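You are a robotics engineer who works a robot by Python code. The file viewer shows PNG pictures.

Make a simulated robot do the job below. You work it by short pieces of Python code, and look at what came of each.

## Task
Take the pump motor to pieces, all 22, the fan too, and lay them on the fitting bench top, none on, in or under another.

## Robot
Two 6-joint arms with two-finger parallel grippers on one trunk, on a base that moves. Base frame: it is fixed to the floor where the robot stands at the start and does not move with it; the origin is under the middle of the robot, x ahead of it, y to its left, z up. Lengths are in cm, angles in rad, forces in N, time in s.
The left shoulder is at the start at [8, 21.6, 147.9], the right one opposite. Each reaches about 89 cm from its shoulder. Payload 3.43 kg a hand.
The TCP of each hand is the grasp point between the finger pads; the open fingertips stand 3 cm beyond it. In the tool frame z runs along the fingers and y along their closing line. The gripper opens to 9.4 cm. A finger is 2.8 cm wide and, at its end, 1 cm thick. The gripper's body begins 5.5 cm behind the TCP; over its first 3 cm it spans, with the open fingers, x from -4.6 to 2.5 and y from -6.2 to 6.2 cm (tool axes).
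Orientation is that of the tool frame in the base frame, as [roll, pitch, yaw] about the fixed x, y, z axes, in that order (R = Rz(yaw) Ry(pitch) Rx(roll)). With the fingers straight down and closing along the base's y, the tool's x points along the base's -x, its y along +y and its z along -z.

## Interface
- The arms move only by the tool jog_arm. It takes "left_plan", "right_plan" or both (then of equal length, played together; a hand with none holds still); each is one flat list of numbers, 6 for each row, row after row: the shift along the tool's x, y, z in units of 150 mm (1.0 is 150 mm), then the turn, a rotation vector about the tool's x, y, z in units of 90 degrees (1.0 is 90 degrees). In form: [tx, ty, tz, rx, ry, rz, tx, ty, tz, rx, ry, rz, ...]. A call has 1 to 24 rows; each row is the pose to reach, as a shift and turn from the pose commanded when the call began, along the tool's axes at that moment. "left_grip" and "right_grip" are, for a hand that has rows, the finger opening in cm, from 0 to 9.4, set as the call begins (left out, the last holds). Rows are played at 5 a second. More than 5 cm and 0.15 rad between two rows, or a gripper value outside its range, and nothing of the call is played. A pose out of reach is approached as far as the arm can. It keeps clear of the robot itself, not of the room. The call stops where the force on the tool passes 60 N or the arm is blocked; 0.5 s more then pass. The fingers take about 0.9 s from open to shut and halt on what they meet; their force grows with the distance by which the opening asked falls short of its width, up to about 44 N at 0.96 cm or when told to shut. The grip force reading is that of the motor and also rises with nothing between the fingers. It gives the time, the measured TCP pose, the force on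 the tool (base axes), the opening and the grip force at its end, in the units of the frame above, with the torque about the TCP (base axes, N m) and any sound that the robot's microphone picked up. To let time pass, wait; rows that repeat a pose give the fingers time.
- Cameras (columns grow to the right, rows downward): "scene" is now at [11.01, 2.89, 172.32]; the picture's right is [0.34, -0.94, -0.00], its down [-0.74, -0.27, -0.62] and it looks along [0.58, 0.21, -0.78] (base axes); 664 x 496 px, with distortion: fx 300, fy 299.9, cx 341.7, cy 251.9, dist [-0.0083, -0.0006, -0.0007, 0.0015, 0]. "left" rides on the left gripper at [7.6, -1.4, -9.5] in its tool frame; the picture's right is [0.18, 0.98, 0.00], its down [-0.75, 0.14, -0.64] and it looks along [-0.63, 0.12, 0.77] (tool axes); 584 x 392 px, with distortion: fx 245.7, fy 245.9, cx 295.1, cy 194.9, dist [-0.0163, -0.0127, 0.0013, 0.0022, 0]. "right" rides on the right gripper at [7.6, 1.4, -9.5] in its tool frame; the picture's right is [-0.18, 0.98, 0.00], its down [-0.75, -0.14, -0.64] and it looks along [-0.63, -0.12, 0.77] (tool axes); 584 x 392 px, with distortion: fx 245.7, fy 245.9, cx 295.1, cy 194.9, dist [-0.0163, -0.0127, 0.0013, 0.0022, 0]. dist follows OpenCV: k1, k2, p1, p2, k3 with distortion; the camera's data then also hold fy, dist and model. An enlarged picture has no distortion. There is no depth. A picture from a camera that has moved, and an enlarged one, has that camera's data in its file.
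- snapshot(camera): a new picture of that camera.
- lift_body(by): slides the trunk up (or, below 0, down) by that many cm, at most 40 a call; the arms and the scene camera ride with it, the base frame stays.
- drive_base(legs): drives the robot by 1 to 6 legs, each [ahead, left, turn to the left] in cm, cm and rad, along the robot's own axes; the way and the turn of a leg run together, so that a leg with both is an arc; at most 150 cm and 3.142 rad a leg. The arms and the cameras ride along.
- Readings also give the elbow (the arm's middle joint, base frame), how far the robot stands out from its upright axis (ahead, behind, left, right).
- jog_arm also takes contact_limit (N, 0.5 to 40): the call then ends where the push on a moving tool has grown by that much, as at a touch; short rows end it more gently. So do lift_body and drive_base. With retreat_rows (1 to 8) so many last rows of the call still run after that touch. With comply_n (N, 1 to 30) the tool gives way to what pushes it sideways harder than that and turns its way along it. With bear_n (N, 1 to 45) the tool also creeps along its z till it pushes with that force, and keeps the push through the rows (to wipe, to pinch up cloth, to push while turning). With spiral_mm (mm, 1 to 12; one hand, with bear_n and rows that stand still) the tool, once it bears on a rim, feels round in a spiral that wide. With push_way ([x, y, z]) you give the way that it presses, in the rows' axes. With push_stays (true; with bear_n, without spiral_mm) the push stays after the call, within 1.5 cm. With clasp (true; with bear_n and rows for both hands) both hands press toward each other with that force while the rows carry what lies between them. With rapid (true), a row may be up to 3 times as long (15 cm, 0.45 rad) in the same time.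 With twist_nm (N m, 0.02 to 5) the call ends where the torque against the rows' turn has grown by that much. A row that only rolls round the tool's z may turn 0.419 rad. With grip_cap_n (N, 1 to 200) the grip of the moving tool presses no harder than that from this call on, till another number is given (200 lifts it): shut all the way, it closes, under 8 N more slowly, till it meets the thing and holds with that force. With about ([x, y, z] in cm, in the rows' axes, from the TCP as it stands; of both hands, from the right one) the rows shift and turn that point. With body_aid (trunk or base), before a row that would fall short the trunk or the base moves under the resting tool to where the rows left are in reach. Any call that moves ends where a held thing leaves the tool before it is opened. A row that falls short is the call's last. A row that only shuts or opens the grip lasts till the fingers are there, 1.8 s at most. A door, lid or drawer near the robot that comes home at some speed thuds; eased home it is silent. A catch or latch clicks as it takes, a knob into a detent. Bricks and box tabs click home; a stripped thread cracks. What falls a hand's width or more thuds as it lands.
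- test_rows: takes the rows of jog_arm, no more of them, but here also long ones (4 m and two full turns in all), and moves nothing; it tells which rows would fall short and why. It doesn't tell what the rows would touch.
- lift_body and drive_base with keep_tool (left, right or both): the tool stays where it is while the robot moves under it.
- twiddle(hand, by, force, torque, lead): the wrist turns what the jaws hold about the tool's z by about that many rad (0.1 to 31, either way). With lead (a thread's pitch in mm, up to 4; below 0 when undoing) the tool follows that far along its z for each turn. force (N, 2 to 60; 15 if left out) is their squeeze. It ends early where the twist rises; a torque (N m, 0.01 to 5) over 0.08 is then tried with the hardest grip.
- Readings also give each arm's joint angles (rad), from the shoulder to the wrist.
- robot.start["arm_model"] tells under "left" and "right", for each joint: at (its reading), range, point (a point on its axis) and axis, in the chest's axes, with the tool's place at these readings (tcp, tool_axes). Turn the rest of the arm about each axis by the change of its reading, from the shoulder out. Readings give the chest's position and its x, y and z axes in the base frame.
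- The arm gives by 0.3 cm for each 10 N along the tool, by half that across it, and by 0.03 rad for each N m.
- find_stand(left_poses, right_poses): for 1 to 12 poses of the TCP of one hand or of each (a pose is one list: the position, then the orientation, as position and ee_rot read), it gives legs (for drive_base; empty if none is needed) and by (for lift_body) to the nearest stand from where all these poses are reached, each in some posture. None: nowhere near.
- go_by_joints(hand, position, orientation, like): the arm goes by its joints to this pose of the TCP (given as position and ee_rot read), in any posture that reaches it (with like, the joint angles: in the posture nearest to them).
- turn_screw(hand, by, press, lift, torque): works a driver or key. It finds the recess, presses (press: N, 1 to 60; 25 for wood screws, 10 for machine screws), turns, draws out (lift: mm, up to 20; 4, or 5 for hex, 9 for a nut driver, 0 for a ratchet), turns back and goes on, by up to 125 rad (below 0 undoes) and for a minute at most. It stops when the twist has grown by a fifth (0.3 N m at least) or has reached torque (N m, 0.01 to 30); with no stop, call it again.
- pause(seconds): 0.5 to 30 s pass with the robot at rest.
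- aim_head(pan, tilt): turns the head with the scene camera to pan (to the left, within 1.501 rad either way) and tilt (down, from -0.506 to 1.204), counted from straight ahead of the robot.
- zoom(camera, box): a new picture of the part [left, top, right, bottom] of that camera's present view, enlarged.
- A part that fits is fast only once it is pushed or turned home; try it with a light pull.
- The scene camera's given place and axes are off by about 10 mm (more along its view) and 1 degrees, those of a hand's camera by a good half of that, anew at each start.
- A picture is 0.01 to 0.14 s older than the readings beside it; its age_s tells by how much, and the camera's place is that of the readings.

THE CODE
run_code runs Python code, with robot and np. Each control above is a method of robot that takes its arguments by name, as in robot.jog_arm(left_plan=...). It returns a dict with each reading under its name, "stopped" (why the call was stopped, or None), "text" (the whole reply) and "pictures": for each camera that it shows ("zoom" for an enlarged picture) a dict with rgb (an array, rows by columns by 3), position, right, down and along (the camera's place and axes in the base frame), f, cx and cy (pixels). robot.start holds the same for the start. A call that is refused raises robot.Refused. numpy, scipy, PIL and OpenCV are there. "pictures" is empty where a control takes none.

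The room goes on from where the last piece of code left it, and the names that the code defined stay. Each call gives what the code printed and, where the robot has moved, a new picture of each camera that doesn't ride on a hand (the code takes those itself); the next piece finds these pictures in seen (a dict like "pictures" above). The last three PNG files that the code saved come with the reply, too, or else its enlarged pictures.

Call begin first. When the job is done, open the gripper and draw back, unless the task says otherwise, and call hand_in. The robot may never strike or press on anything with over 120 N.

Request:
begin()

```text
The code runs in /workdir/runs/start0.
t: 0.0
left_position: [63.92, 12.25, 109.68]
left_ee_rot: [3.141, 0.0, -3.141]
left_contact_force: [0.2, -0.3, -0.8]
left_ft_torque: [0.01, -0.02, 0.0]
left_finger_gap: 9.41
left_grip_force: 0.0
left_joint angles: [-0.164, 0.682, 0.0, 1.26, 0.0, -1.944, 0.164]
left_elbow: [33.48, 17.44, 122.36]
right_position: [37.28, -27.13, 99.92]
right_ee_rot: [3.141, -0.003, 3.14]
right_contact_force: [0.4, -0.2, 0.1]
right_ft_torque: [0.0, -0.06, -0.01]
right_finger_gap: 9.39
right_grip_force: 0.0
right_joint angles: [0.185, -0.127, 0.0, 2.098, 0.0, -1.972, -0.185]
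right_elbow: [7.11, -21.55, 111.54]
trunk travel left (down, up): [-81.1, 2.9]
robot x, y, heading: [0.15, -0.09, -0.001]
stands out: [68.5, 38.4, 35.0, 37.6]
chest position: [-0.02, -0.07, 147.96]
chest axes: [[1.0, 0.0, -0.0002], [0.0, 1.0, 0.0], [0.0002, 0.0, 1.0]]
head pan, tilt: [0.349, 0.902]
at 0 s; pictures: scene
```

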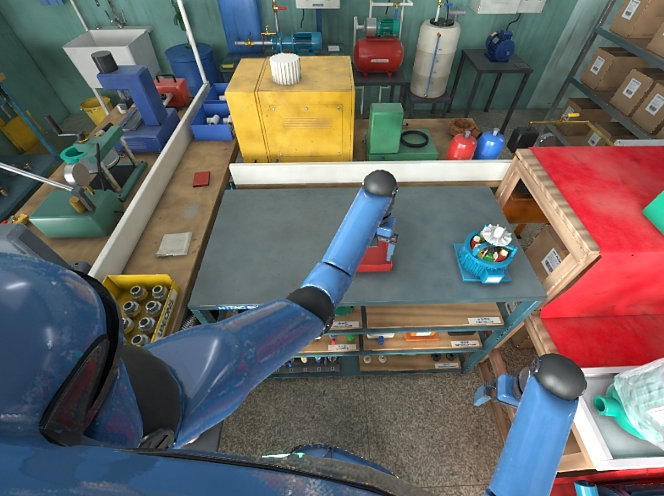

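```python
import json
from PIL import Image
print({k:(v if k not in('pictures','text') else '..') for k,v in robot.start.items()})
def save(p,name):
    Image.fromarray(np.asarray(p['rgb']).astype('uint8')).save(name)
r=robot.zoom(camera='scene',box=[430,205,540,300]); save(r['pictures']['zoom'],'a.png')
r=robot.snapshot(camera='left'); save(r['pictures']['left'],'b.png')
r=robot.zoom(camera='scene',box=[180,170,550,400]); save(r['pictures']['zoom'],'c.png')
print({k:v for k,v in r['pictures']['zoom'].items() if k!='rgb'}, r['pictures']['zoom']['rgb'].shape)
```

```text
{'stopped': None, 'text': '..', 't': 0.0, 'left_position': [63.92, 12.25, 109.68], 'left_ee_rot': [3.141, 0.0, -3.141], 'left_contact_force': [0.2, -0.3, -0.8], 'left_ft_torque': [0.01, -0.02, 0.0], 'left_finger_gap': 9.41, 'left_grip_force': 0.0, 'left_joint angles': [-0.164, 0.682, 0.0, 1.26, 0.0, -1.944, 0.164], 'left_elbow': [33.48, 17.44, 122.36], 'right_position': [37.28, -27.13, 99.92], 'right_ee_rot': [3.141, -0.003, 3.14], 'right_contact_force': [0.4, -0.2, 0.1], 'right_ft_torque': [0.0, -0.06, -0.01], 'right_finger_gap': 9.39, 'right_grip_force': 0.0, 'right_joint angles': [0.185, -0.127, 0.0, 2.098, 0.0, -1.972, -0.185], 'right_elbow': [7.11, -21.55, 111.54], 'trunk travel left (down, up)': [-81.1, 2.9], 'robot x, y, heading': [0.15, -0.09, -0.001], 'stands out': [68.5, 38.4, 35.0, 37.6], 'chest position': [-0.02, -0.07, 147.96], 'chest axes': [[1.0, 0.0, -0.0002], [0.0, 1.0, 0.0], [0.0002, 0.0, 1.0]], 'head pan, tilt': [0.349, 0.902], 'pictures': '..', 'arm_model': {'left': {'at': [-0.16476, 0.68312, 0.0, 1.261, 0.0, -1.94412, 0.16476], 'range': [[-1.8675, 1.8675], [-1.15192, 2.16421], [0.0, 0.0], [0.03491, 2.56563], [-2.86234, 2.86234], [-2.00713, 2.00713], [-3.00197, 3.00197]], 'point': [[7.96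, 21.57, 10.21], [7.97, 21.57, 0.02], [14.74, 20.44, -8.41], [33.37, 17.34, -25.74], [44.04, 15.57, -25.48], [63.87, 12.27, -17.6], [63.87, 12.27, -24.6]], 'axis': [[-0.0002, 0.0, 1.0], [-0.1641, -0.9864, 0.0], [0.0, 0.0, 0.0], [-0.1641, -0.9864, 0.0], [-0.9184, 0.1528, -0.365], [-0.164, -0.9865, -0.0001], [-0.0002, 0.0, 1.0]], 'slides': [False, False, False, False, False, False, False], 'tcp': [63.88, 12.27, -38.1], 'tool_axes': [[-1.0, 0.0001, -0.0002], [0.0001, 1.0, 0.0], [0.0002, 0.0, -1.0]]}, 'right': {'at': [0.18518, -0.12671, 0.0, 2.09841, -0.00017, -1.9717, -0.18518], 'range': [[-1.8675, 1.8675], [-1.15192, 2.16421], [0.0, 0.0], [0.03491, 2.56563], [-2.86234, 2.86234], [-2.00713, 2.00713], [-3.00197, 3.00197]], 'point': [[7.96, -21.56, 10.21], [7.97, -21.56, 0.02], [6.62, -21.31, -10.76], [7.08, -21.39, -36.4], [17.7, -23.38, -35.84], [37.24, -27.04, -27.4], [37.24, -27.04, -34.4]], 'axis': [[0.0002, 0.0, -1.0], [-0.1841, -0.9829, 0.0], [0.0, 0.0, 0.0], [-0.1841, -0.9829, 0.0], [0.9049, -0.1695, 0.3905], [-0.1842, -0.9829, 0.0001], [0.0003, -0.0001, -1.0]], 'slides': [False, False, False, False, False, False, False], 'tcp': [37.25, -27.05, -47.9], 'tool_axes': [[-1.0, 0.0001, -0.0003], [0.0001, 1.0, -0.0001], [0.0003, -0.0001, -1.0]]}}}
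{'position': array([ 11.01,   2.89, 172.32]), 'right': array([ 3.413e-01, -9.400e-01, -1.000e-04]), 'down': array([-0.7375, -0.2677, -0.6201]), 'along': array([ 0.5828,  0.2117, -0.7846]), 'f': 535.3, 'cx': 290.9, 'cy': 189.0, 'age_s': 0.03} (498, 664, 3)
at 0 s; pictures: a.png, b.png, c.png
```

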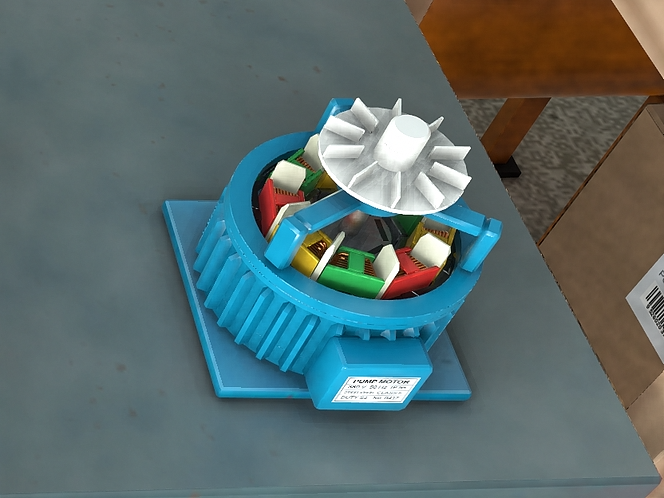

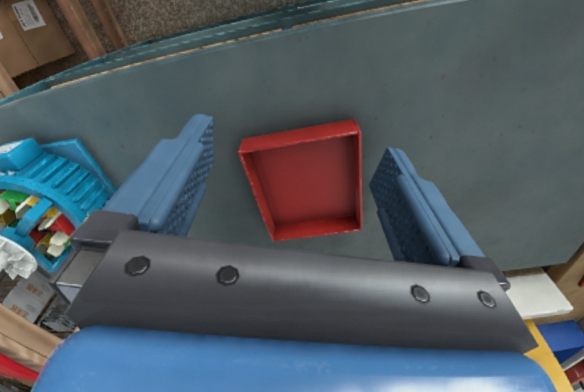

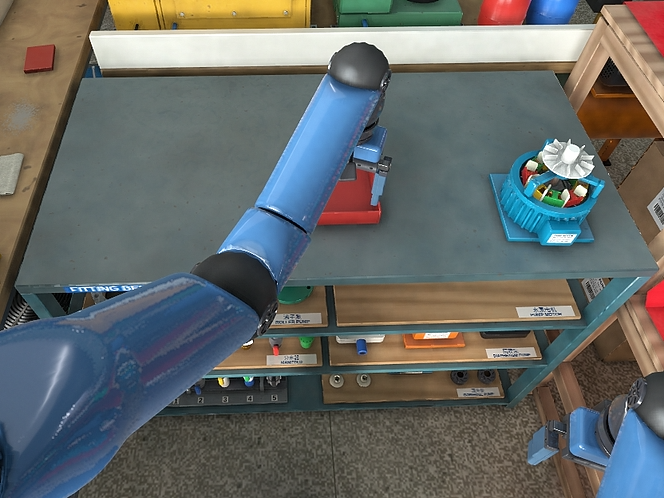

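```python
import cv2
from scipy.spatial.transform import Rotation as Rot
np.set_printoptions(precision=3,suppress=True,linewidth=150)
S=robot.start
print({k:v for k,v in S['pictures']['scene'].items() if k!='rgb'})
r=robot.snapshot(camera='left'); PL=r['pictures']['left']
print({k:v for k,v in PL.items() if k!='rgb'})
print(r.keys())
def ray(p,u,v):
    fx=p['f']; fy=p.get('fy',fx)
    if 'dist' in p and p['dist'] is not None:
        K=np.array([[fx,0,p['cx']],[0,fy,p['cy']],[0,0,1.]])
        x,y=cv2.undistortPoints(np.array([[[u,v]]],float),K,np.array(p['dist'],float))[0,0]
    else:
        x=(u-p['cx'])/fx; y=(v-p['cy'])/fy
    d=x*np.array(p['right'])+y*np.array(p['down'])+np.array(p['along'])
    return np.array(p['position'],float), d/np.linalg.norm(d)
def onz(p,u,v,z):
    o,d=ray(p,u,v); return o+d*(z-o[2])/d[2]
def proj(p,X):
    X=np.atleast_2d(X)-np.array(p['position'])
    c=np.stack([X@np.array(p['right']),X@np.array(p['down']),X@np.array(p['along'])],1)
    fx=p['f']; fy=p.get('fy',fx)
    K=np.array([[fx,0,p['cx']],[0,fy,p['cy']],[0,0,1.]])
    dist=np.array(p['dist'],float) if p.get('dist') is not None else np.zeros(5)
    return cv2.projectPoints(c,np.zeros(3),np.zeros(3),K,dist)[0][:,0]
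def tri(obs):
    A=np.zeros((3,3));b=np.zeros(3);rs=[]
    for p,u,v in obs:
        o,d=ray(p,u,v);M=np.eye(3)-np.outer(d,d);A+=M;b+=M@o;rs.append((o,M))
    X=np.linalg.solve(A,b)
    return X,[round(float(np.linalg.norm(M@(X-o))),2) for o,M in rs]
r=robot.zoom(camera='scene',box=[180,170,550,400]); PZ=r['pictures']['zoom']
print(tri([(PZ,381,210),(PL,239,148)]))
r=robot.zoom(camera='left',box=[0,120,140,290]); save(r['pictures']['zoom'],'b.png')
r=robot.zoom(camera='scene',box=[460,215,525,280]); save(r['pictures']['zoom'],'a.png')
r=robot.snapshot(camera='right'); save(r['pictures']['right'],'c.png')
```

```text
{'position': array([ 11.01,   2.89, 172.32]), 'right': array([ 0.341, -0.94 , -0.   ]), 'down': array([-0.738, -0.268, -0.62 ]), 'along': array([ 0.583,  0.212, -0.785]), 'f': 300.0, 'cx': 341.7, 'cy': 251.9, 'fy': 299.9, 'dist': array([-0.008, -0.001, -0.001,  0.002,  0.   ]), 'model': 'radial', 'age_s': 0.03}
{'position': array([ 56.31,  10.97, 119.19]), 'right': array([-0.184,  0.983,  0.001]), 'down': array([0.754, 0.14 , 0.642]), 'along': array([ 0.631,  0.119, -0.767]), 'f': 245.7, 'cx': 295.1, 'cy': 194.9, 'fy': 245.9, 'dist': array([-0.016, -0.013,  0.001,  0.002,  0.   ]), 'model': 'radial', 'age_s': 0.028}
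dict_keys(['stopped', 'text', 'taken', 'pictures'])
(array([72.461,  7.013, 91.467]), [0.33, 0.33])
at 0 s; pictures: b.png, a.png, c.png
```

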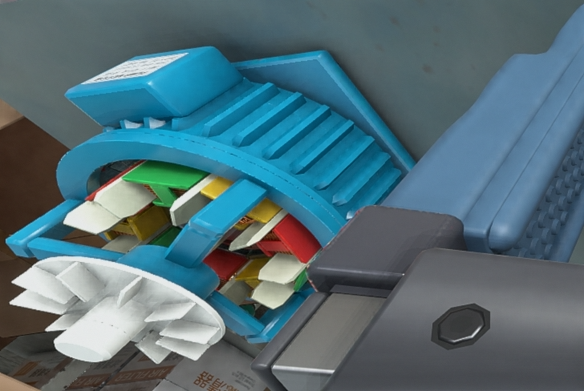

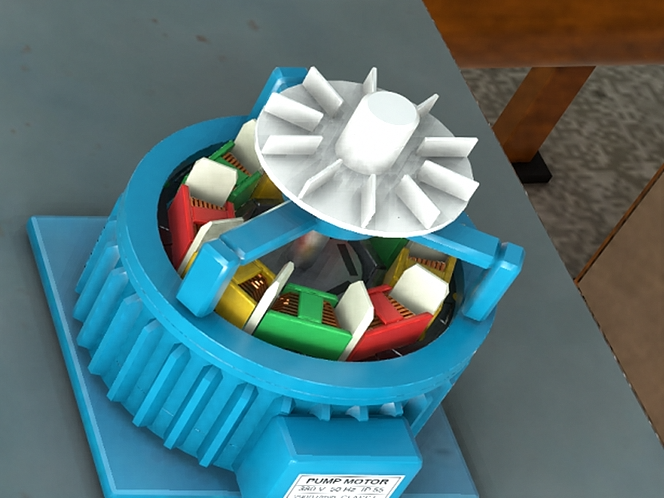

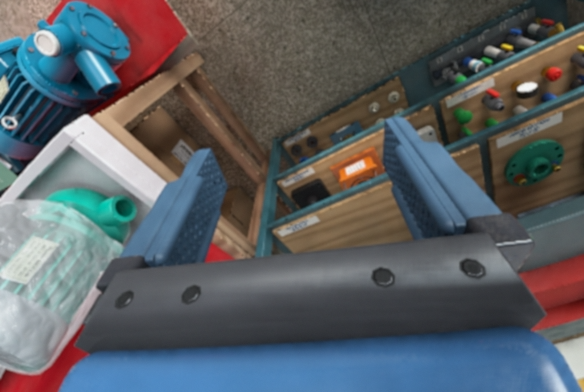

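```python
Z1=robot.zoom(camera='scene',box=[430,205,540,300])['pictures']['zoom']
Z2=robot.zoom(camera='left',box=[0,120,140,290])['pictures']['zoom']
print('plate corner',tri([(Z1,217,391),(Z2,325,52)]))
print('fan hub top',tri([(Z1,408,130),(Z2,82,348)]))
print('label',tri([(Z1,376,392),(Z2,135,68)]))
for z in (87,89,91):
    print(z,[onz(PZ,u,v,z) for u,v in [(15,286),(658,270),(553,71),(86,77)]])
    print('tray',[onz(PZ,u,v,z) for u,v in [(381,222)]],[onz(PL,u,v,z) for u,v in [(239,148),(360,120),(362,230),(273,240)]])
SC=S['pictures']['scene']
r=robot.zoom(camera='scene',box=[440,100,664,330]); save(r['pictures']['zoom'],'a.png')
r=robot.zoom(camera='scene',box=[380,300,664,496]); save(r['pictures']['zoom'],'b.png')
```

```text
plate corner (array([ 77.265, -16.724,  87.52 ]), [0.47, 0.47])
fan hub top (array([ 86.946, -21.433, 103.99 ]), [0.32, 0.32])
label (array([ 77.981, -25.143,  91.   ]), [0.57, 0.57])
87 [array([37.003, 64.501, 87.   ]), array([ 79.505, -43.091,  87.   ]), array([131.162, -22.068,  87.   ]), array([90.03 , 84.653, 87.   ])]
tray [array([72.682,  6.724, 87.   ])] [array([75.441,  6.137, 87.   ]), array([68.081, 22.195, 87.   ]), array([89.149, 30.338, 87.   ]), array([95.288, 13.737, 87.   ])]
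89 [array([36.394, 63.057, 89.   ]), array([ 77.899, -42.013,  89.   ]), array([128.345, -21.483,  89.   ]), array([88.177, 82.736, 89.   ])]
tray [array([71.237,  6.634, 89.   ])] [array([74.252,  6.437, 89.   ]), array([67.35 , 21.498, 89.   ]), array([87.109, 29.135, 89.   ]), array([92.867, 13.565, 89.   ])]
91 [array([35.785, 61.613, 91.   ]), array([ 76.294, -40.935,  91.   ]), array([125.529, -20.898,  91.   ]), array([86.325, 80.82 , 91.   ])]
tray [array([69.791,  6.545, 91.   ])] [array([73.064,  6.738, 91.   ]), array([66.619, 20.8  , 91.   ]), array([85.069, 27.931, 91.   ]), array([90.445, 13.393, 91.   ])]
at 0 s; pictures: a.png, b.png
```

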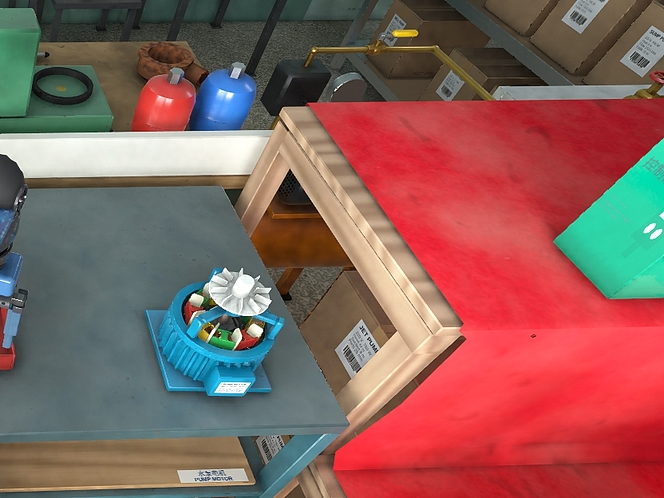

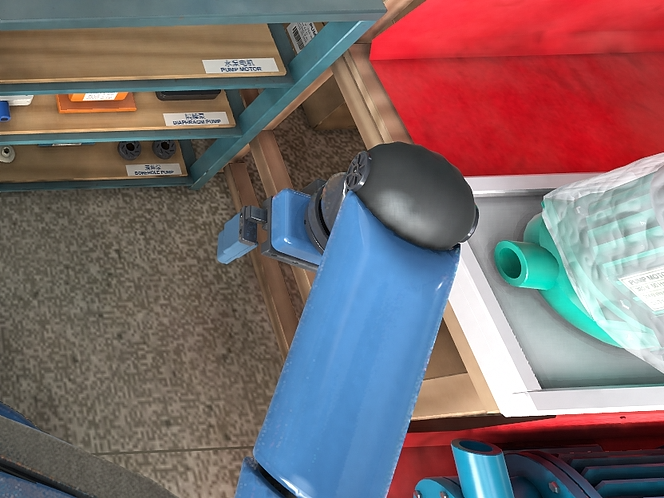

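```python
pics={}
for nm,(pan,tilt) in {'a':(-0.7,0.8),'b':(1.2,0.9),'c':(0.0,1.2)}.items():
    r=robot.aim_head(pan=pan,tilt=tilt)
    p=r['pictures'].get('scene') or robot.snapshot(camera='scene')['pictures']['scene']
    pics[nm]=p; save(p,nm+'.png')
print(r['text'])
r=robot.aim_head(pan=0.0,tilt=0.85)
```

```text
t: 5.8
left_position: [63.91, 12.25, 109.68]
left_ee_rot: [3.141, 0.0, -3.141]
left_contact_force: [0.1, -0.7, 0.7]
left_ft_torque: [-0.01, -0.01, 0.01]
left_finger_gap: 9.41
left_grip_force: 0.1
left_joint angles: [-0.164, 0.682, 0.0, 1.26, 0.0, -1.944, 0.164]
left_elbow: [33.48, 17.44, 122.36]
right_position: [37.28, -27.13, 99.93]
right_ee_rot: [3.141, -0.003, 3.14]
right_contact_force: [-0.1, 0.2, -0.1]
right_ft_torque: [0.0, -0.02, 0.01]
right_finger_gap: 9.39
right_grip_force: 0.1
right_joint angles: [0.185, -0.127, 0.0, 2.098, 0.0, -1.972, -0.185]
right_elbow: [7.11, -21.55, 111.54]
trunk travel left (down, up): [-81.1, 2.9]
robot x, y, heading: [0.15, -0.09, -0.001]
stands out: [68.5, 38.4, 35.0, 37.6]
chest position: [-0.02, -0.07, 147.96]
chest axes: [[1.0, 0.0, -0.0002], [0.0, 1.0, 0.0], [0.0002, 0.0, 1.0]]
head pan, tilt: [0.0, 1.201]
at 7 s; pictures: scene, a.png, b.png, c.png
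```

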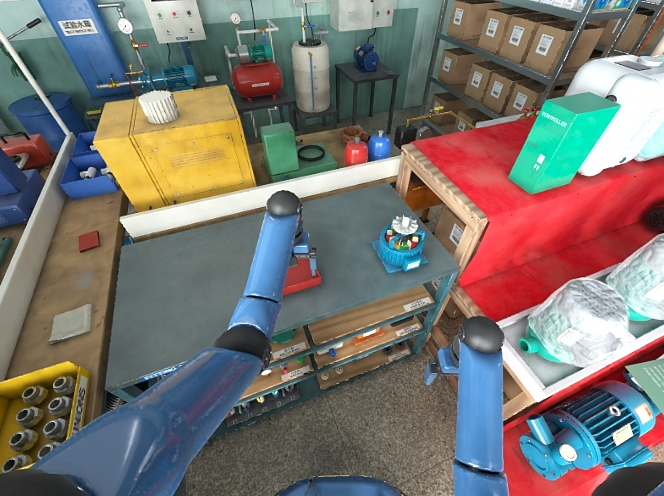

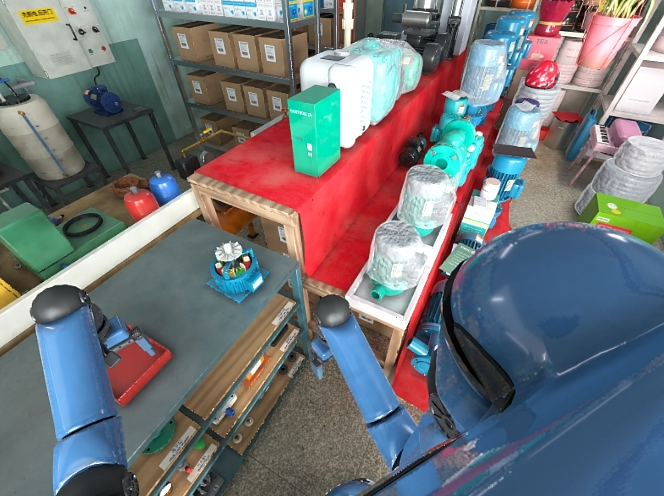

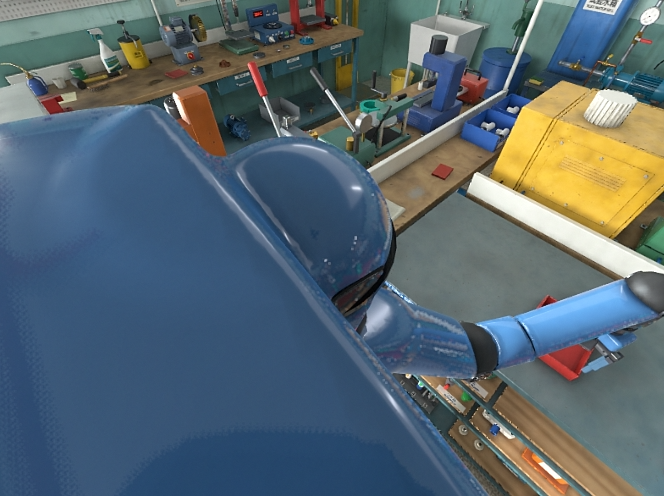

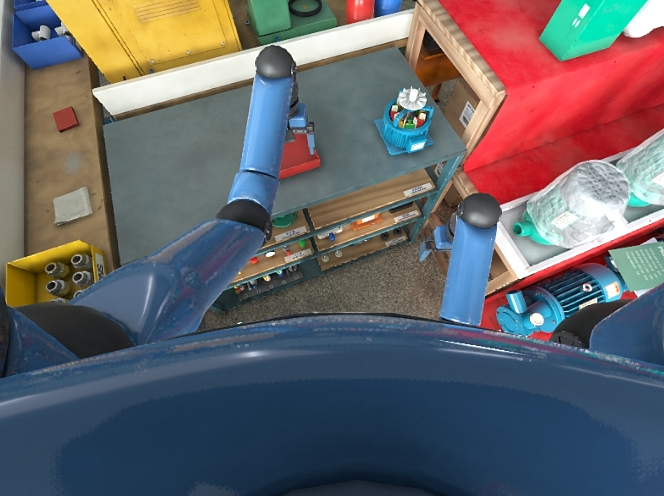

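```python
ST={}
def upd(r):
    for k,v in r.items():
        if k not in('pictures',): ST[k]=v
    return r
upd(r)
def pose(h):
    return np.array(ST[h+'_position'],float), Rot.from_euler('xyz',ST[h+'_ee_rot']).as_matrix()
def Rdown(yaw):
    # yaw=0: closing along base y, tool x along -x
    return Rot.from_euler('z',yaw).as_matrix()@np.diag([-1.,1,-1])
def eul(R): return Rot.from_matrix(R).as_euler('xyz').tolist()
def mkrows(h,wps,step=3.0,astep=0.12,hold=0):
    p0,R0=pose(h); rows=[]; pa,Ra=p0,R0
    for pb,Rb in wps:
        pb=pa if pb is None else np.array(pb,float); Rb=Ra if Rb is None else Rb
        rv=Rot.from_matrix(Ra.T@Rb).as_rotvec()
        n=max(1,int(np.ceil(max(np.linalg.norm(pb-pa)/step,np.linalg.norm(rv)/astep)-1e-6)))
        for i in range(1,n+1):
            p=pa+(pb-pa)*i/n; R=Ra@Rot.from_rotvec(rv*i/n).as_matrix()
            rows.append((p,R))
        pa,Ra=pb,Rb
    rows+= [rows[-1]]*hold
    return rows
def enc(h,rows):
    p0,R0=pose(h); out=[]
    for p,R in rows:
        out+=list(R0.T@(p-p0)/15.)+list(Rot.from_matrix(R0.T@R).as_rotvec()/(np.pi/2))
    return [float(x) for x in out]
def brief(h):
    p,R=pose(h)
    return f"{h} p={p} yaw={np.arctan2(-R[1,0],-R[0,0]):.3f} z={R[:,2]} F={ST[h+'_contact_force']} T={ST[h+'_ft_torque']} gap={ST[h+'_finger_gap']} gf={ST[h+'_grip_force']} stop={ST.get('stopped')}"
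def notes(r):
    keys=('t:','left_','right_','trunk travel','robot x','stands out','chest','head pan')
    return [l for l in r['text'].split('\n') if l.strip() and not l.startswith(keys)]
def move(h,wps,grip=None,step=3.0,astep=0.12,hold=0,quiet=False,**kw):
    rows=mkrows(h,wps,step,astep,hold)
    while rows:
        ch,rows=rows[:24],rows[24:]
        a={h+'_plan':enc(h,ch)}
        if grip is not None: a[h+'_grip']=float(grip)
        r=upd(robot.jog_arm(**a,**kw))
        n=notes(r)
        if n: print('  !',n)
        if r['stopped']: break
    if not quiet: print(brief(h))
    return r
def go(h,p=None,R=None,**kw): return move(h,[(p,R)],**kw)
def rel(h,d,**kw): return move(h,[(pose(h)[0]+np.array(d,float),None)],**kw)
def test(h,wps):
    rows=mkrows(h,wps,step=1000,astep=1.5)
    r=robot.test_rows(**{h+'_plan':enc(h,rows)}); print(r['text']); return r
def snap(c,name=None):
    p=robot.snapshot(camera=c)['pictures'][c]
    if name: save(p,name)
    return p
def zoom(c,box,name=None):
    p=robot.zoom(camera=c,box=[float(x) for x in box])['pictures']['zoom']
    if name: save(p,name)
    return p
TH=0.372
U=np.array([np.cos(TH),np.sin(TH),0]);V=np.array([-np.sin(TH),np.cos(TH),0]);Zv=np.array([0,0,1.])
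def B(u,v,z): return u*U+v*V+z*Zv
def toB(p): p=np.array(p); return np.array([p@U,p@V,p[2]])
test('right',[([37,-24,108],None)])
test('right',[([37,-24,112],None)])
test('left',[([50,30,110],None)])
print(robot.find_stand(right_poses=[[86,-21,92]+eul(Rdown(TH)),[86,-21,115]+eul(Rdown(TH))])['text'])
c=pics['c']
print([toB(onz(c,u,v,0)) for u,v in [(413,243),(322,282),(210,315),(440,252),(470,300)]])
```

```text
right hand would fall short: row 1 (row 1: joint 5 at its end (1 is at the shoulder); short by 7.3 cm and 0.0 rad; no clear posture reaches the last pose from here; it does with the base -21.2 cm ahead and 21.2 to the left; it does with the tool turned by [0.0, -0.262, 0.0] rad about the base axes; with body_aid the robot looks for a place from which the rows are in reach)
right hand would fall short: row 1 (row 1: joint 5 at its end (1 is at the shoulder); short by 11.2 cm and 0.0 rad; no clear posture reaches the last pose from here; it does with the base -30.0 cm ahead and 0.0 to the left; it does with the tool turned by [-0.367, -0.367, 0.0] rad about the base axes; with body_aid the robot looks for a place from which the rows are in reach)
left hand would fall short: row 1 (row 1: joint 5 at its end (1 is at the shoulder); short by 18.5 cm and 0.0 rad; no clear posture reaches the last pose from here; it does with the base -14.1 cm ahead and 14.1 to the left; it does with the tool turned by [0.0, -0.262, 0.0] rad about the base axes; with body_aid the robot looks for a place from which the rows are in reach)
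legs: None
by: None
[array([ 59.357, -70.179,   0.   ]), array([56.391, -9.603,  0.   ]), array([61.222, 55.933,  0.   ]), array([ 48.048, -82.833,   0.   ]), array([ 15.582, -84.903,   0.   ])]
at 7 s; pictures: scene
```

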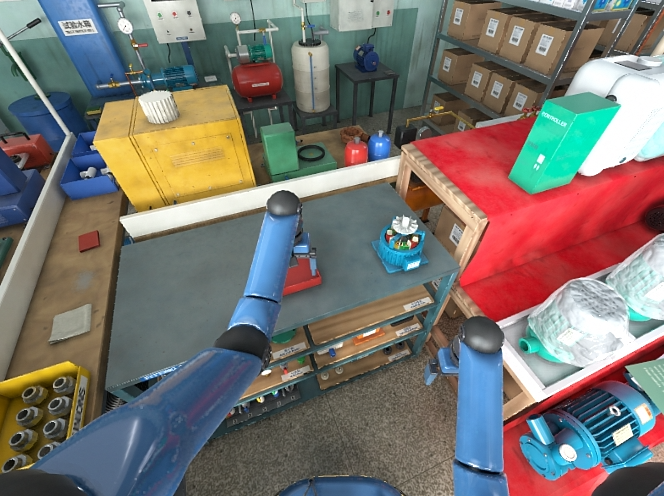

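```python
AM=S['arm_model']
def fk(h,q,allpts=False):
    m=AM[h]; R=np.eye(3); t=np.zeros(3); pts=[]
    for i in range(7):
        a=np.array(m['axis'][i],float); pt=np.array(m['point'][i],float)
        pts.append(R@pt+t)
        if np.linalg.norm(a)<1e-6: continue
        Ri=Rot.from_rotvec(a/np.linalg.norm(a)*(q[i]-m['at'][i])).as_matrix()
        t=R@(pt-Ri@pt)+t; R=R@Ri
    P=R@np.array(m['tcp'])+t; Rt=R@np.array(m['tool_axes']).T
    return (P,Rt,pts) if allpts else (P,Rt)
from scipy.optimize import least_squares
def ik(h,p,R,q0=None,chest=None):
    m=AM[h]
    if chest is None:
        cp=np.array(ST['chest position']); cR=np.array(ST['chest axes']).T
    else: cp,cR=chest
    pc=cR.T@(np.array(p)-cp); Rc=cR.T@R
    idx=[0,1,3,4,5,6]; lo=np.array([m['range'][i][0] for i in idx]); hi=np.array([m['range'][i][1] for i in idx])
    q0=np.array(ST[h+'_joint angles'] if q0 is None else q0)[idx]
    def f(x):
        q=np.zeros(7);q[idx]=x;P,Rt=fk(h,q)
        return np.r_[P-pc,30*Rot.from_matrix(Rt.T@Rc).as_rotvec()]
    s=least_squares(f,np.clip(q0,lo+1e-3,hi-1e-3),bounds=(lo,hi))
    q=np.zeros(7);q[idx]=s.x
    return q,np.linalg.norm(s.fun)
print(fk('right',ST['right_joint angles'])[0])
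ch=(np.array([0,0,150.8]),np.eye(3))
for z in range(122,86,-3):
    s=''
    for rr in range(15,70,3):
        q,e=ik('right',[7.97+rr,-21.56,z],Rdown(0),chest=ch)
        s+=' ok' if e<0.05 else '  .'
    print('%4d'%z,s)
print('    ',''.join('%3d'%rr for rr in range(15,70,3)))
```

```text
[ 37.227 -27.037 -47.921]
 122   .  .  .  .  .  .  .  .  .  .  .  .  .  .  .  . ok ok  .
 119   .  .  .  .  .  .  .  .  .  .  .  .  .  .  . ok ok ok  .
 116   .  .  .  .  .  .  .  .  .  .  .  .  .  .  . ok ok ok  .
 113   .  .  .  .  .  .  .  .  .  .  .  .  .  . ok ok ok ok  .
 110   .  .  .  .  .  .  .  .  .  .  .  . ok ok ok ok ok  .  .
 107  ok  .  .  .  .  .  .  .  .  . ok ok ok ok ok ok ok  .  .
 104  ok ok ok ok ok ok ok ok ok ok ok ok ok ok ok ok ok  .  .
 101  ok ok ok ok ok ok ok ok ok ok ok ok ok ok ok ok  .  .  .
  98  ok ok ok ok ok ok ok ok ok ok ok ok ok ok ok ok  .  .  .
  95  ok ok ok ok ok ok ok ok ok ok ok ok ok ok ok  .  .  .  .
  92  ok ok ok ok ok ok ok ok ok ok ok ok ok ok  .  .  .  .  .
  89  ok ok ok ok ok ok ok ok ok ok ok ok ok ok  .  .  .  .  .
      15 18 21 24 27 30 33 36 39 42 45 48 51 54 57 60 63 66 69
at 7 s; pictures: none, as the robot has not moved
```

```python
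sc=seen['scene']
for z in (0,20,30,40,60): print(z,onz(sc,345,475,z),onz(sc,280,493,z))
upd(robot.lift_body(by=2.8)); print(ST['trunk travel left (down, up)'],ST['chest position'])
go('right',[29,-22,103])
print(ST['stands out'])
r=upd(robot.aim_head(pan=0.0,tilt=1.0))
print([toB(onz(pics['a'],u,v,z)) for u,v,z in [(297,262,87),(190,218,87)]])
a=pics['a'];c=pics['c']
print('stand top near corner',toB(tri([(a,297,213),(sc,489,220)])[0]),tri([(a,297,213),(sc,489,220)])[1])
print('stand top far corner',toB(tri([(a,191,176),(sc,402,147)])[0]))
print('tray corner',toB(tri([(a,404,331),(sc,539,403)])[0]))
```

```text
0 [25.505 -1.411  0.   ] [18.8   27.991  0.   ]
20 [23.928 -1.248 20.   ] [17.999 24.751 20.   ]
30 [23.14  -1.166 30.   ] [17.599 23.131 30.   ]
40 [22.351 -1.084 40.   ] [17.198 21.511 40.   ]
60 [20.774 -0.921 60.   ] [16.397 18.271 60.   ]
[-83.9, 0.1] [-0.02, 0.01, 150.65]
  ! ["right joints allow a turn about the tool's z of: [2.967, -2.967]"]
right p=[ 28.94 -21.95 103.21] yaw=-0.002 z=[-0.001 -0.002 -1.   ] F=[-0.2, 0.5, 0.1] T=[0.0, -0.01, 0.0] gap=9.39 gf=0.0 stop=None
[68.5, 38.4, 35.0, 37.6]
[array([ 59.665, -69.476,  87.   ]), array([117.373, -68.549,  87.   ])]
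stand top near corner [ 60.715 -74.793 106.836] [0.11, 0.11]
stand top far corner [138.58  -89.467  89.639]
tray corner [ 12.821 -61.694  85.948]
at 10 s; pictures: scene
```

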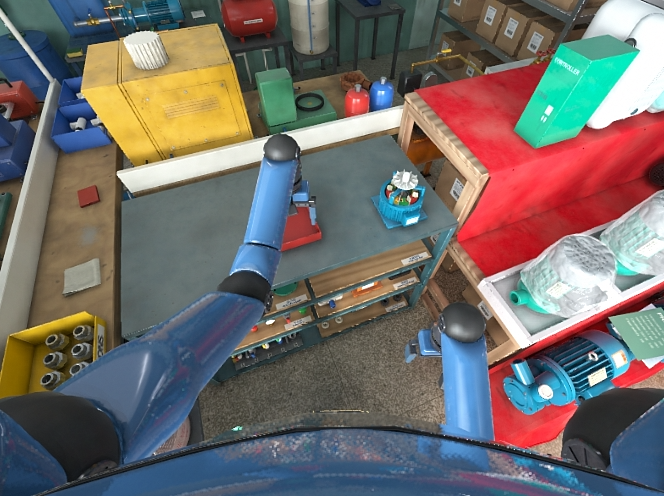

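```python
r=upd(robot.drive_base(legs=[[0,0,TH],[18,-25,0]])); print(r['text'])
r=upd(robot.aim_head(pan=-0.3,tilt=1.05))
```

```text
t: 13.7
left_position: [81.31, 17.1, 112.45]
left_ee_rot: [3.137, -0.002, -2.78]
left_contact_force: [0.3, -0.4, -0.4]
left_ft_torque: [0.0, 0.0, 0.02]
left_finger_gap: 9.41
left_grip_force: 0.0
left_joint angles: [-0.166, 0.684, 0.0, 1.258, 0.0, -1.944, 0.166]
left_elbow: [50.98, 11.33, 125.04]
right_position: [60.77, -27.21, 103.01]
right_ee_rot: [3.138, -0.003, -2.777]
right_contact_force: [-0.1, 0.1, -0.3]
right_ft_torque: [0.02, -0.01, -0.02]
right_finger_gap: 9.39
right_grip_force: 0.1
right_joint angles: [0.016, -0.38, 0.0, 2.318, 0.0, -1.937, -0.016]
right_elbow: [31.65, -37.91, 115.68]
trunk travel left (down, up): [-83.9, 0.1]
robot x, y, heading: [26.02, -17.1, 0.365]
stands out: [68.8, 36.6, 36.2, 34.9]
chest position: [26.11, -17.1, 150.83]
chest axes: [[0.9345, 0.3559, -0.0021], [-0.3559, 0.9345, 0.0027], [0.0029, -0.0018, 1.0]]
head pan, tilt: [0.0, 1.0]
at 15 s; pictures: scene
```

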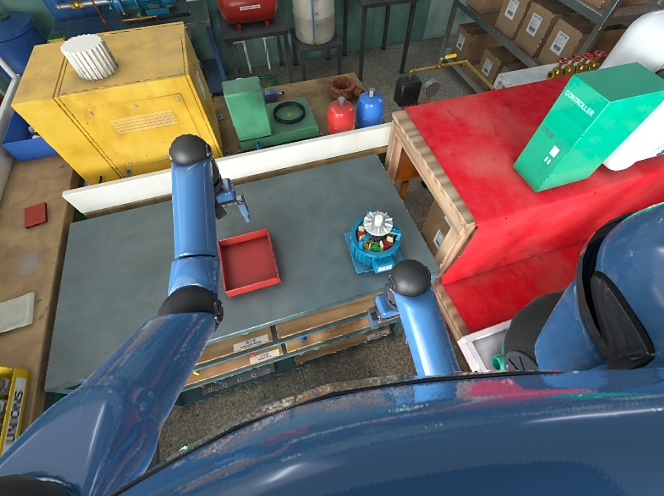

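```python
A1=zoom('scene',[338,200,418,280],'a.png')
A2=snap('right','b.png')
A3=snap('left','c.png')
```

```text
at 15 s; pictures: a.png, b.png, c.png
```

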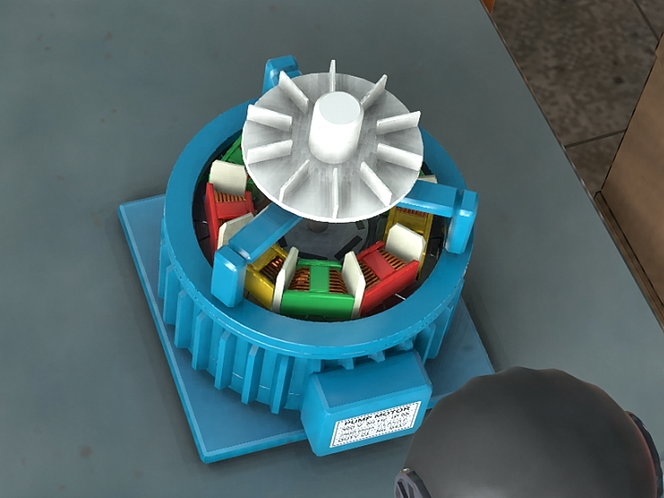

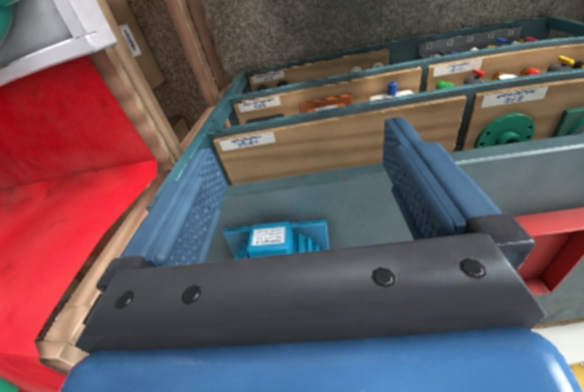

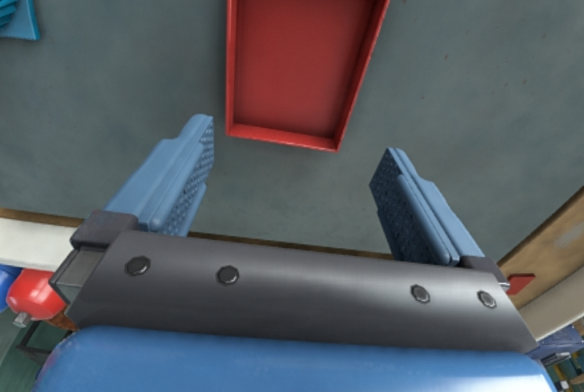

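```python
def Rt(yaw,tilt=0.,az=None):
    # fingers lean toward azimuth az by tilt
    az=TH if az is None else az
    ax=np.array([np.sin(az),-np.cos(az),0])
    return Rot.from_rotvec(ax*tilt).as_matrix()@Rdown(yaw)
print(Rt(TH,0.3)[:,2])
X,e=tri([(A1,337,107),(Z1,408,130),(Z2,82,348)]);print(X,e,toB(X))
def feas(h,wps,q0=None,verbose=True):
    rows=mkrows(h,wps); q=ST[h+'_joint angles']; worst=0
    for p,R in rows:
        q,e=ik(h,p,R,q); worst=max(worst,e)
    if verbose: print('feas worst %.2f'%worst,'q',q)
    return worst<0.1
w=[(B(50,-47,112),Rt(TH,0.4)),(B(66,-50,114),Rt(TH,0.3))]
if feas('right',w): move('right',w)
H1=snap('right','a.png')
```

```text
[ 0.275  0.107 -0.955]
[ 88.087 -22.288 103.418] [0.51, 0.77, 0.31] [ 73.961 -52.781 103.418]
feas worst 0.94 q [ 0.091  0.131  0.     2.166  0.032 -1.999 -0.081]
at 15 s; pictures: a.png
```

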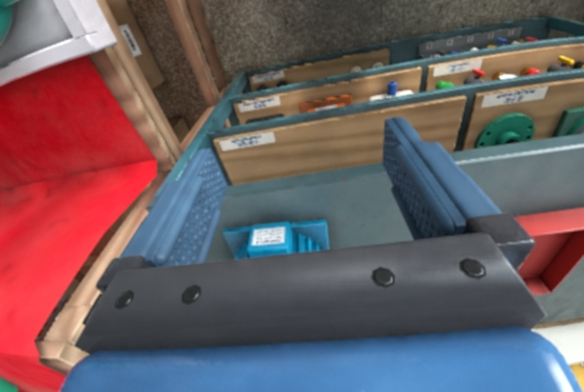

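```python
w=[(B(52,-47,104),Rt(TH,0.35)),(B(56,-48,112),Rt(TH,0.5)),(B(68,-51,114),Rt(TH,0.35))]
if feas('right',w): move('right',w)
H1=snap('right','a.png')
```

```text
feas worst 0.00 q [ 0.116  0.153  0.     2.125  0.045 -1.93  -0.1  ]
  ! ["right joints allow a turn about the tool's z of: [2.967, -2.793]"]
right p=[ 82.   -22.6  114.18] yaw=0.374 z=[ 0.32   0.124 -0.939] F=[0.1, 0.2, -0.3] T=[0.01, 0.01, -0.01] gap=9.39 gf=0.0 stop=None
at 18 s; pictures: scene, a.png
```

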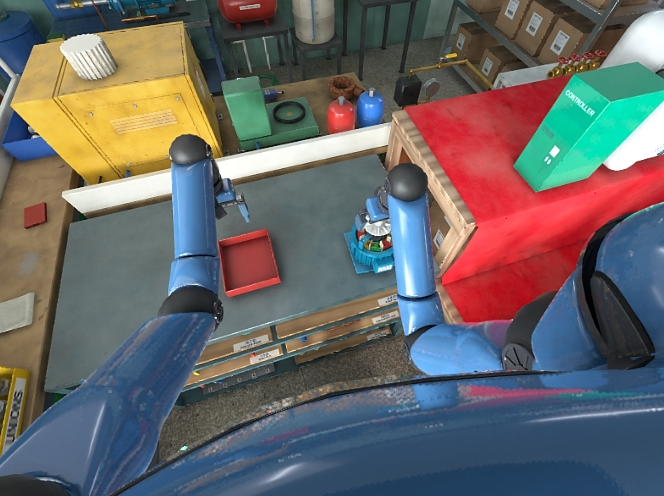

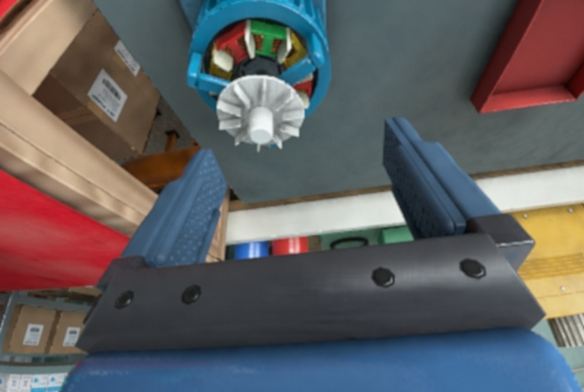

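```python
def look(c,X,half=60,name=None,base=None):
    p=base or snap(c)
    u,v=proj(p,X)[0]; H,W=p['rgb'].shape[:2]
    hw=half*W/H
    u=np.clip(u,hw,W-hw); v=np.clip(v,half,H-half)
    z=zoom(c,[u-hw,v-half,u+hw,v+half],name)
    return z
M=np.array([87.3,-21.7,98.])
views=[]
def grab(h='right',X=None,half=85):
    p=snap(h); z=look(h,M if X is None else X,half,base=p); views.append((p,z)); return z
grab()
def aimpose(X,yaw,tilt,az,d,dx=0):
    R=Rt(yaw,tilt,az); 
    return np.array(X)-R[:,2]*d+R[:,0]*dx,R
cands=[]
for (u,v,z,yaw,tilt) in [(62,-52,112,TH,0.35),(57,-52,107,TH,0.35),(58,-45,107,TH-0.4,0.3),(64,-41,107,TH-0.8,0.2),(70,-39,107,TH-1.2,0.15),(76,-39,107,TH-1.6,0.1)]:
    w=[(B(u,v,z),Rt(yaw,tilt))]
    if feas('right',w): move('right',w); grab()
def sheet(ps,name,cols=3,scale=1.0):
    ims=[np.asarray(p['rgb']) if isinstance(p,dict) else p for p in ps]
    h=max(i.shape[0] for i in ims); w=max(i.shape[1] for i in ims)
    rows=(len(ims)+cols-1)//cols; out=np.zeros((rows*h,cols*w,3),np.uint8)
    for k,i in enumerate(ims): out[(k//cols)*h:(k//cols)*h+i.shape[0],(k%cols)*w:(k%cols)*w+i.shape[1]]=i
    if scale!=1: out=cv2.resize(out,None,fx=scale,fy=scale,interpolation=cv2.INTER_AREA)
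    Image.fromarray(out).save(name)
sheet([z for p,z in views],'a.png')
```

```text
feas worst 0.00 q [ 0.173 -0.026  0.     2.269  0.065 -1.898 -0.149]
  ! ["right joints allow a turn about the tool's z of: [3.142, -2.793]"]
right p=[ 76.6  -26.25 111.86] yaw=0.374 z=[ 0.319  0.125 -0.939] F=[-0.2, -0.8, 0.7] T=[-0.02, 0.01, 0.0] gap=9.39 gf=0.0 stop=None
feas worst 0.00 q [ 0.209 -0.231  0.     2.291  0.074 -1.718 -0.193]
  ! ["right joints allow a turn about the tool's z of: [3.142, -2.793]"]
right p=[ 71.89 -27.76 106.94] yaw=0.374 z=[ 0.319  0.125 -0.939] F=[0.0, -0.4, 0.5] T=[0.01, 0.01, -0.03] gap=9.39 gf=0.0 stop=None
feas worst 0.00 q [-0.069 -0.187  0.     2.265 -0.019 -1.778  0.454]
  ! ["right joints allow a turn about the tool's z of: [2.443, -3.316]"]
right p=[ 70.58 -20.73 107.05] yaw=-0.051 z=[ 0.274  0.107 -0.956] F=[0.3, 1.0, -0.4] T=[-0.01, 0.02, -0.03] gap=9.39 gf=0.0 stop=None
feas worst 0.00 q [-0.169  0.047  0.     2.039 -0.034 -1.888  0.948]
  ! ["right joints allow a turn about the tool's z of: [1.92, -3.84]"]
right p=[ 74.46 -14.92 107.12] yaw=-0.441 z=[ 0.182  0.074 -0.981] F=[-0.3, 0.0, 0.1] T=[0.01, -0.01, 0.01] gap=9.39 gf=0.1 stop=None
feas worst 0.00 q [-0.19   0.234  0.     1.804 -0.028 -1.89   1.371]
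  ! ["right joints allow a turn about the tool's z of: [1.571, -4.363]"]
right p=[ 79.39 -10.65 106.9 ] yaw=-0.829 z=[ 0.141  0.054 -0.989] F=[-0.2, 0.8, 0.1] T=[0.0, 0.03, 0.0] gap=9.39 gf=0.1 stop=None
feas worst 0.00 q [-0.164  0.417  0.     1.535 -0.016 -1.853  1.751]
  ! ["right joints allow a turn about the tool's z of: [1.222, -4.712]"]
right p=[ 85.03  -8.93 107.09] yaw=-1.225 z=[ 0.098  0.036 -0.995] F=[0.2, 0.3, -0.1] T=[-0.01, -0.05, 0.0] gap=9.39 gf=0.1 stop=None
at 25 s; pictures: scene, a.png
```

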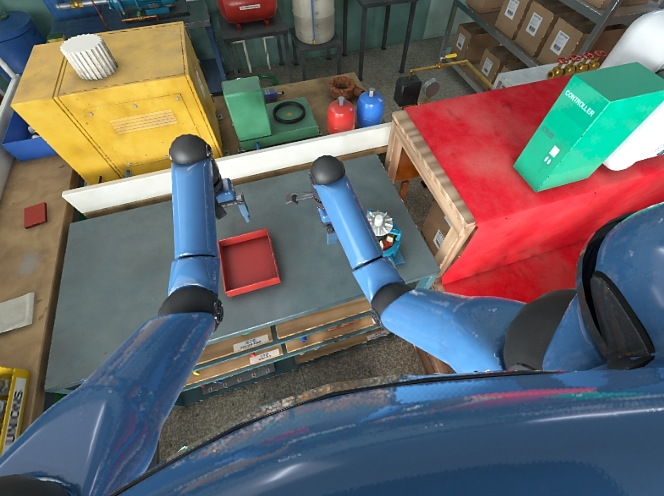

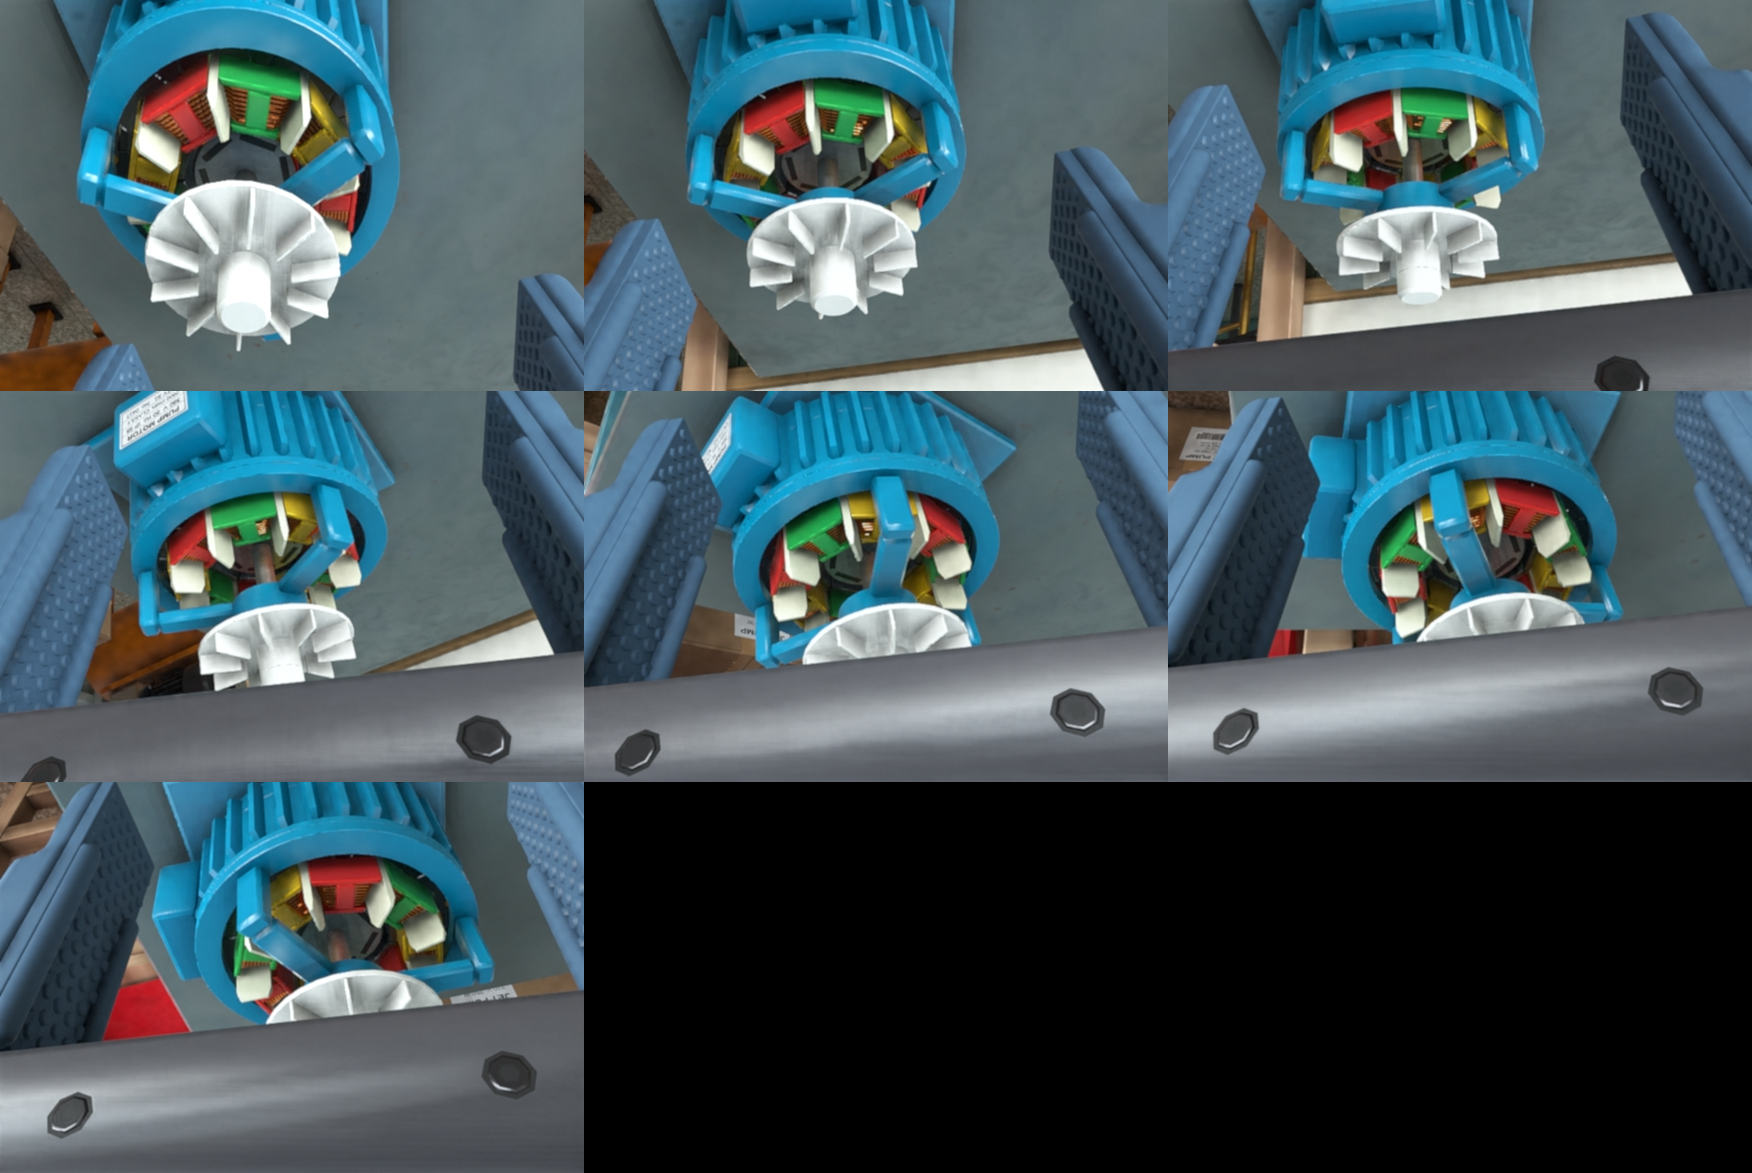

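```python
def handpts(h,gap=9.4):
    P=[]
    for s in(-1,1):
        for z,t in((3,1.0),(0,1.5),(-3,2.0),(-5.5,2.0)):
            for x in(-1.4,1.4):
                P+=[(x,s*gap/2,z),(x,s*(gap/2+t),z)]
    for z in(-5.5,-8.5):
        for x in(-4.6,-1,2.5):
            for y in(-6.2,-3,0,3,6.2): P.append((x,y,z))
    for z in(-11,-15,-20):
        for a in np.arange(12)*np.pi/6: P.append((6*np.cos(a),6.2*np.sin(a),z))
    cy=1.4 if h=='right' else -1.4
    for d in [(3,0,0),(-3,0,0),(0,3.5,0),(0,-3.5,0),(0,0,2.5),(0,0,-3),(2,2.5,1.5),(2,-2.5,1.5)]: P.append((7.6+d[0],cy+d[1],-9.5+d[2]))
    return np.array(P,float)
OBS=[('cyl',np.array([87.3,-21.7]),10.0,100.5),('cyl',np.array([87.3,-21.7]),5.0,104.5),('box',(66,92,-22,-3),92),('box',(50,125,-120,-72),118),('box',(55,120,-72,50),87.3)]
def clear(h,p,R,gap=9.4,obs=None):
    W=p+handpts(h,gap)@R.T; best=1e9
    for o in (OBS if obs is None else obs):
        if o[0]=='cyl':
            dr=np.linalg.norm(W[:,:2]-o[1],axis=1)-o[2]; dz=W[:,2]-o[3]
        else:
            u=W@U;v=W@V;b=o[1]
            dr=np.maximum(np.maximum(b[0]-u,u-b[1]),np.maximum(b[2]-v,v-b[3])); dz=W[:,2]-o[2]
        best=min(best,np.min(np.maximum(dr,dz)))
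    return best
def ok(h,wps,m=1.0,gap=9.4):
    c=min(clear(h,p,R,gap) for p,R in mkrows(h,wps,step=1.5,astep=0.1))
    f=feas(h,wps,verbose=False)
    if c<m or not f: print('not ok: clear %.1f feas %s'%(c,f))
    return c>=m and f
Pc=B(73,-32,87)
cal=[]
def grabcal(h='right'):
    p=snap(h); z=look(h,Pc,75,base=p); cal.append((p,z))
seq=[(-1.6,0.1,0,16),(-1.6,0.0,0,9),(-2.4,0.3,0,10),(-2.7,0.5,0,14),(-1.9,0.4,0,12),(-0.8,0.35,-0.5,9),(-0.8,0.0,0,14),(0,0.0,0,7),(0,0.4,0,10),(0,-0.2,0,12),(0,0,0,16),(0.8,0.1,0,14),(1.6,0.05,0,14),(1.6,0.35,-0.3,14),(2.3,0.2,0,14),(2.7,0.45,0,13)]
for yaw,tilt,az,d in seq:
    p,R=aimpose(Pc,TH+yaw,tilt,TH+az,d)
    if ok('right',[(p,R)]):
        move('right',[(p,R)],quiet=True,astep=0.14); grabcal()
print(len(cal))
sheet([z for p,z in cal],'a.png',cols=4,scale=0.6)
```

```text
! ["right joints allow a turn about the tool's z of: [1.047, -4.887]"]
  ! ["right joints allow a turn about the tool's z of: [1.047, -4.887]"]
  ! ["right joints allow a turn about the tool's z of: [0.175, -5.76]"]
not ok: clear 3.6 feas False
  ! ["right joints allow a turn about the tool's z of: [0.698, -5.236]"]
  ! ["right joints allow a turn about the tool's z of: [1.571, -4.189]"]
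  ! ["right joints allow a turn about the tool's z of: [1.92, -4.014]"]
  ! ["right joints allow a turn about the tool's z of: [2.618, -3.316]"]
  ! ["right joints allow a turn about the tool's z of: [2.618, -3.316]"]
  ! ["right joints allow a turn about the tool's z of: [2.618, -3.142]"]
  ! ["right joints allow a turn about the tool's z of: [2.618, -3.316]"]
  ! ["right joints allow a turn about the tool's z of: [3.491, -2.443]"]
  ! ["right joints allow a turn about the tool's z of: [4.189, -1.571]"]
  ! ["right joints allow a turn about the tool's z of: [4.014, -1.745]"]
  ! ["right joints allow a turn about the tool's z of: [4.887, -1.047]"]
  ! ["right joints allow a turn about the tool's z of: [5.236, -0.698]"]
15
at 48 s; pictures: scene, a.png
```

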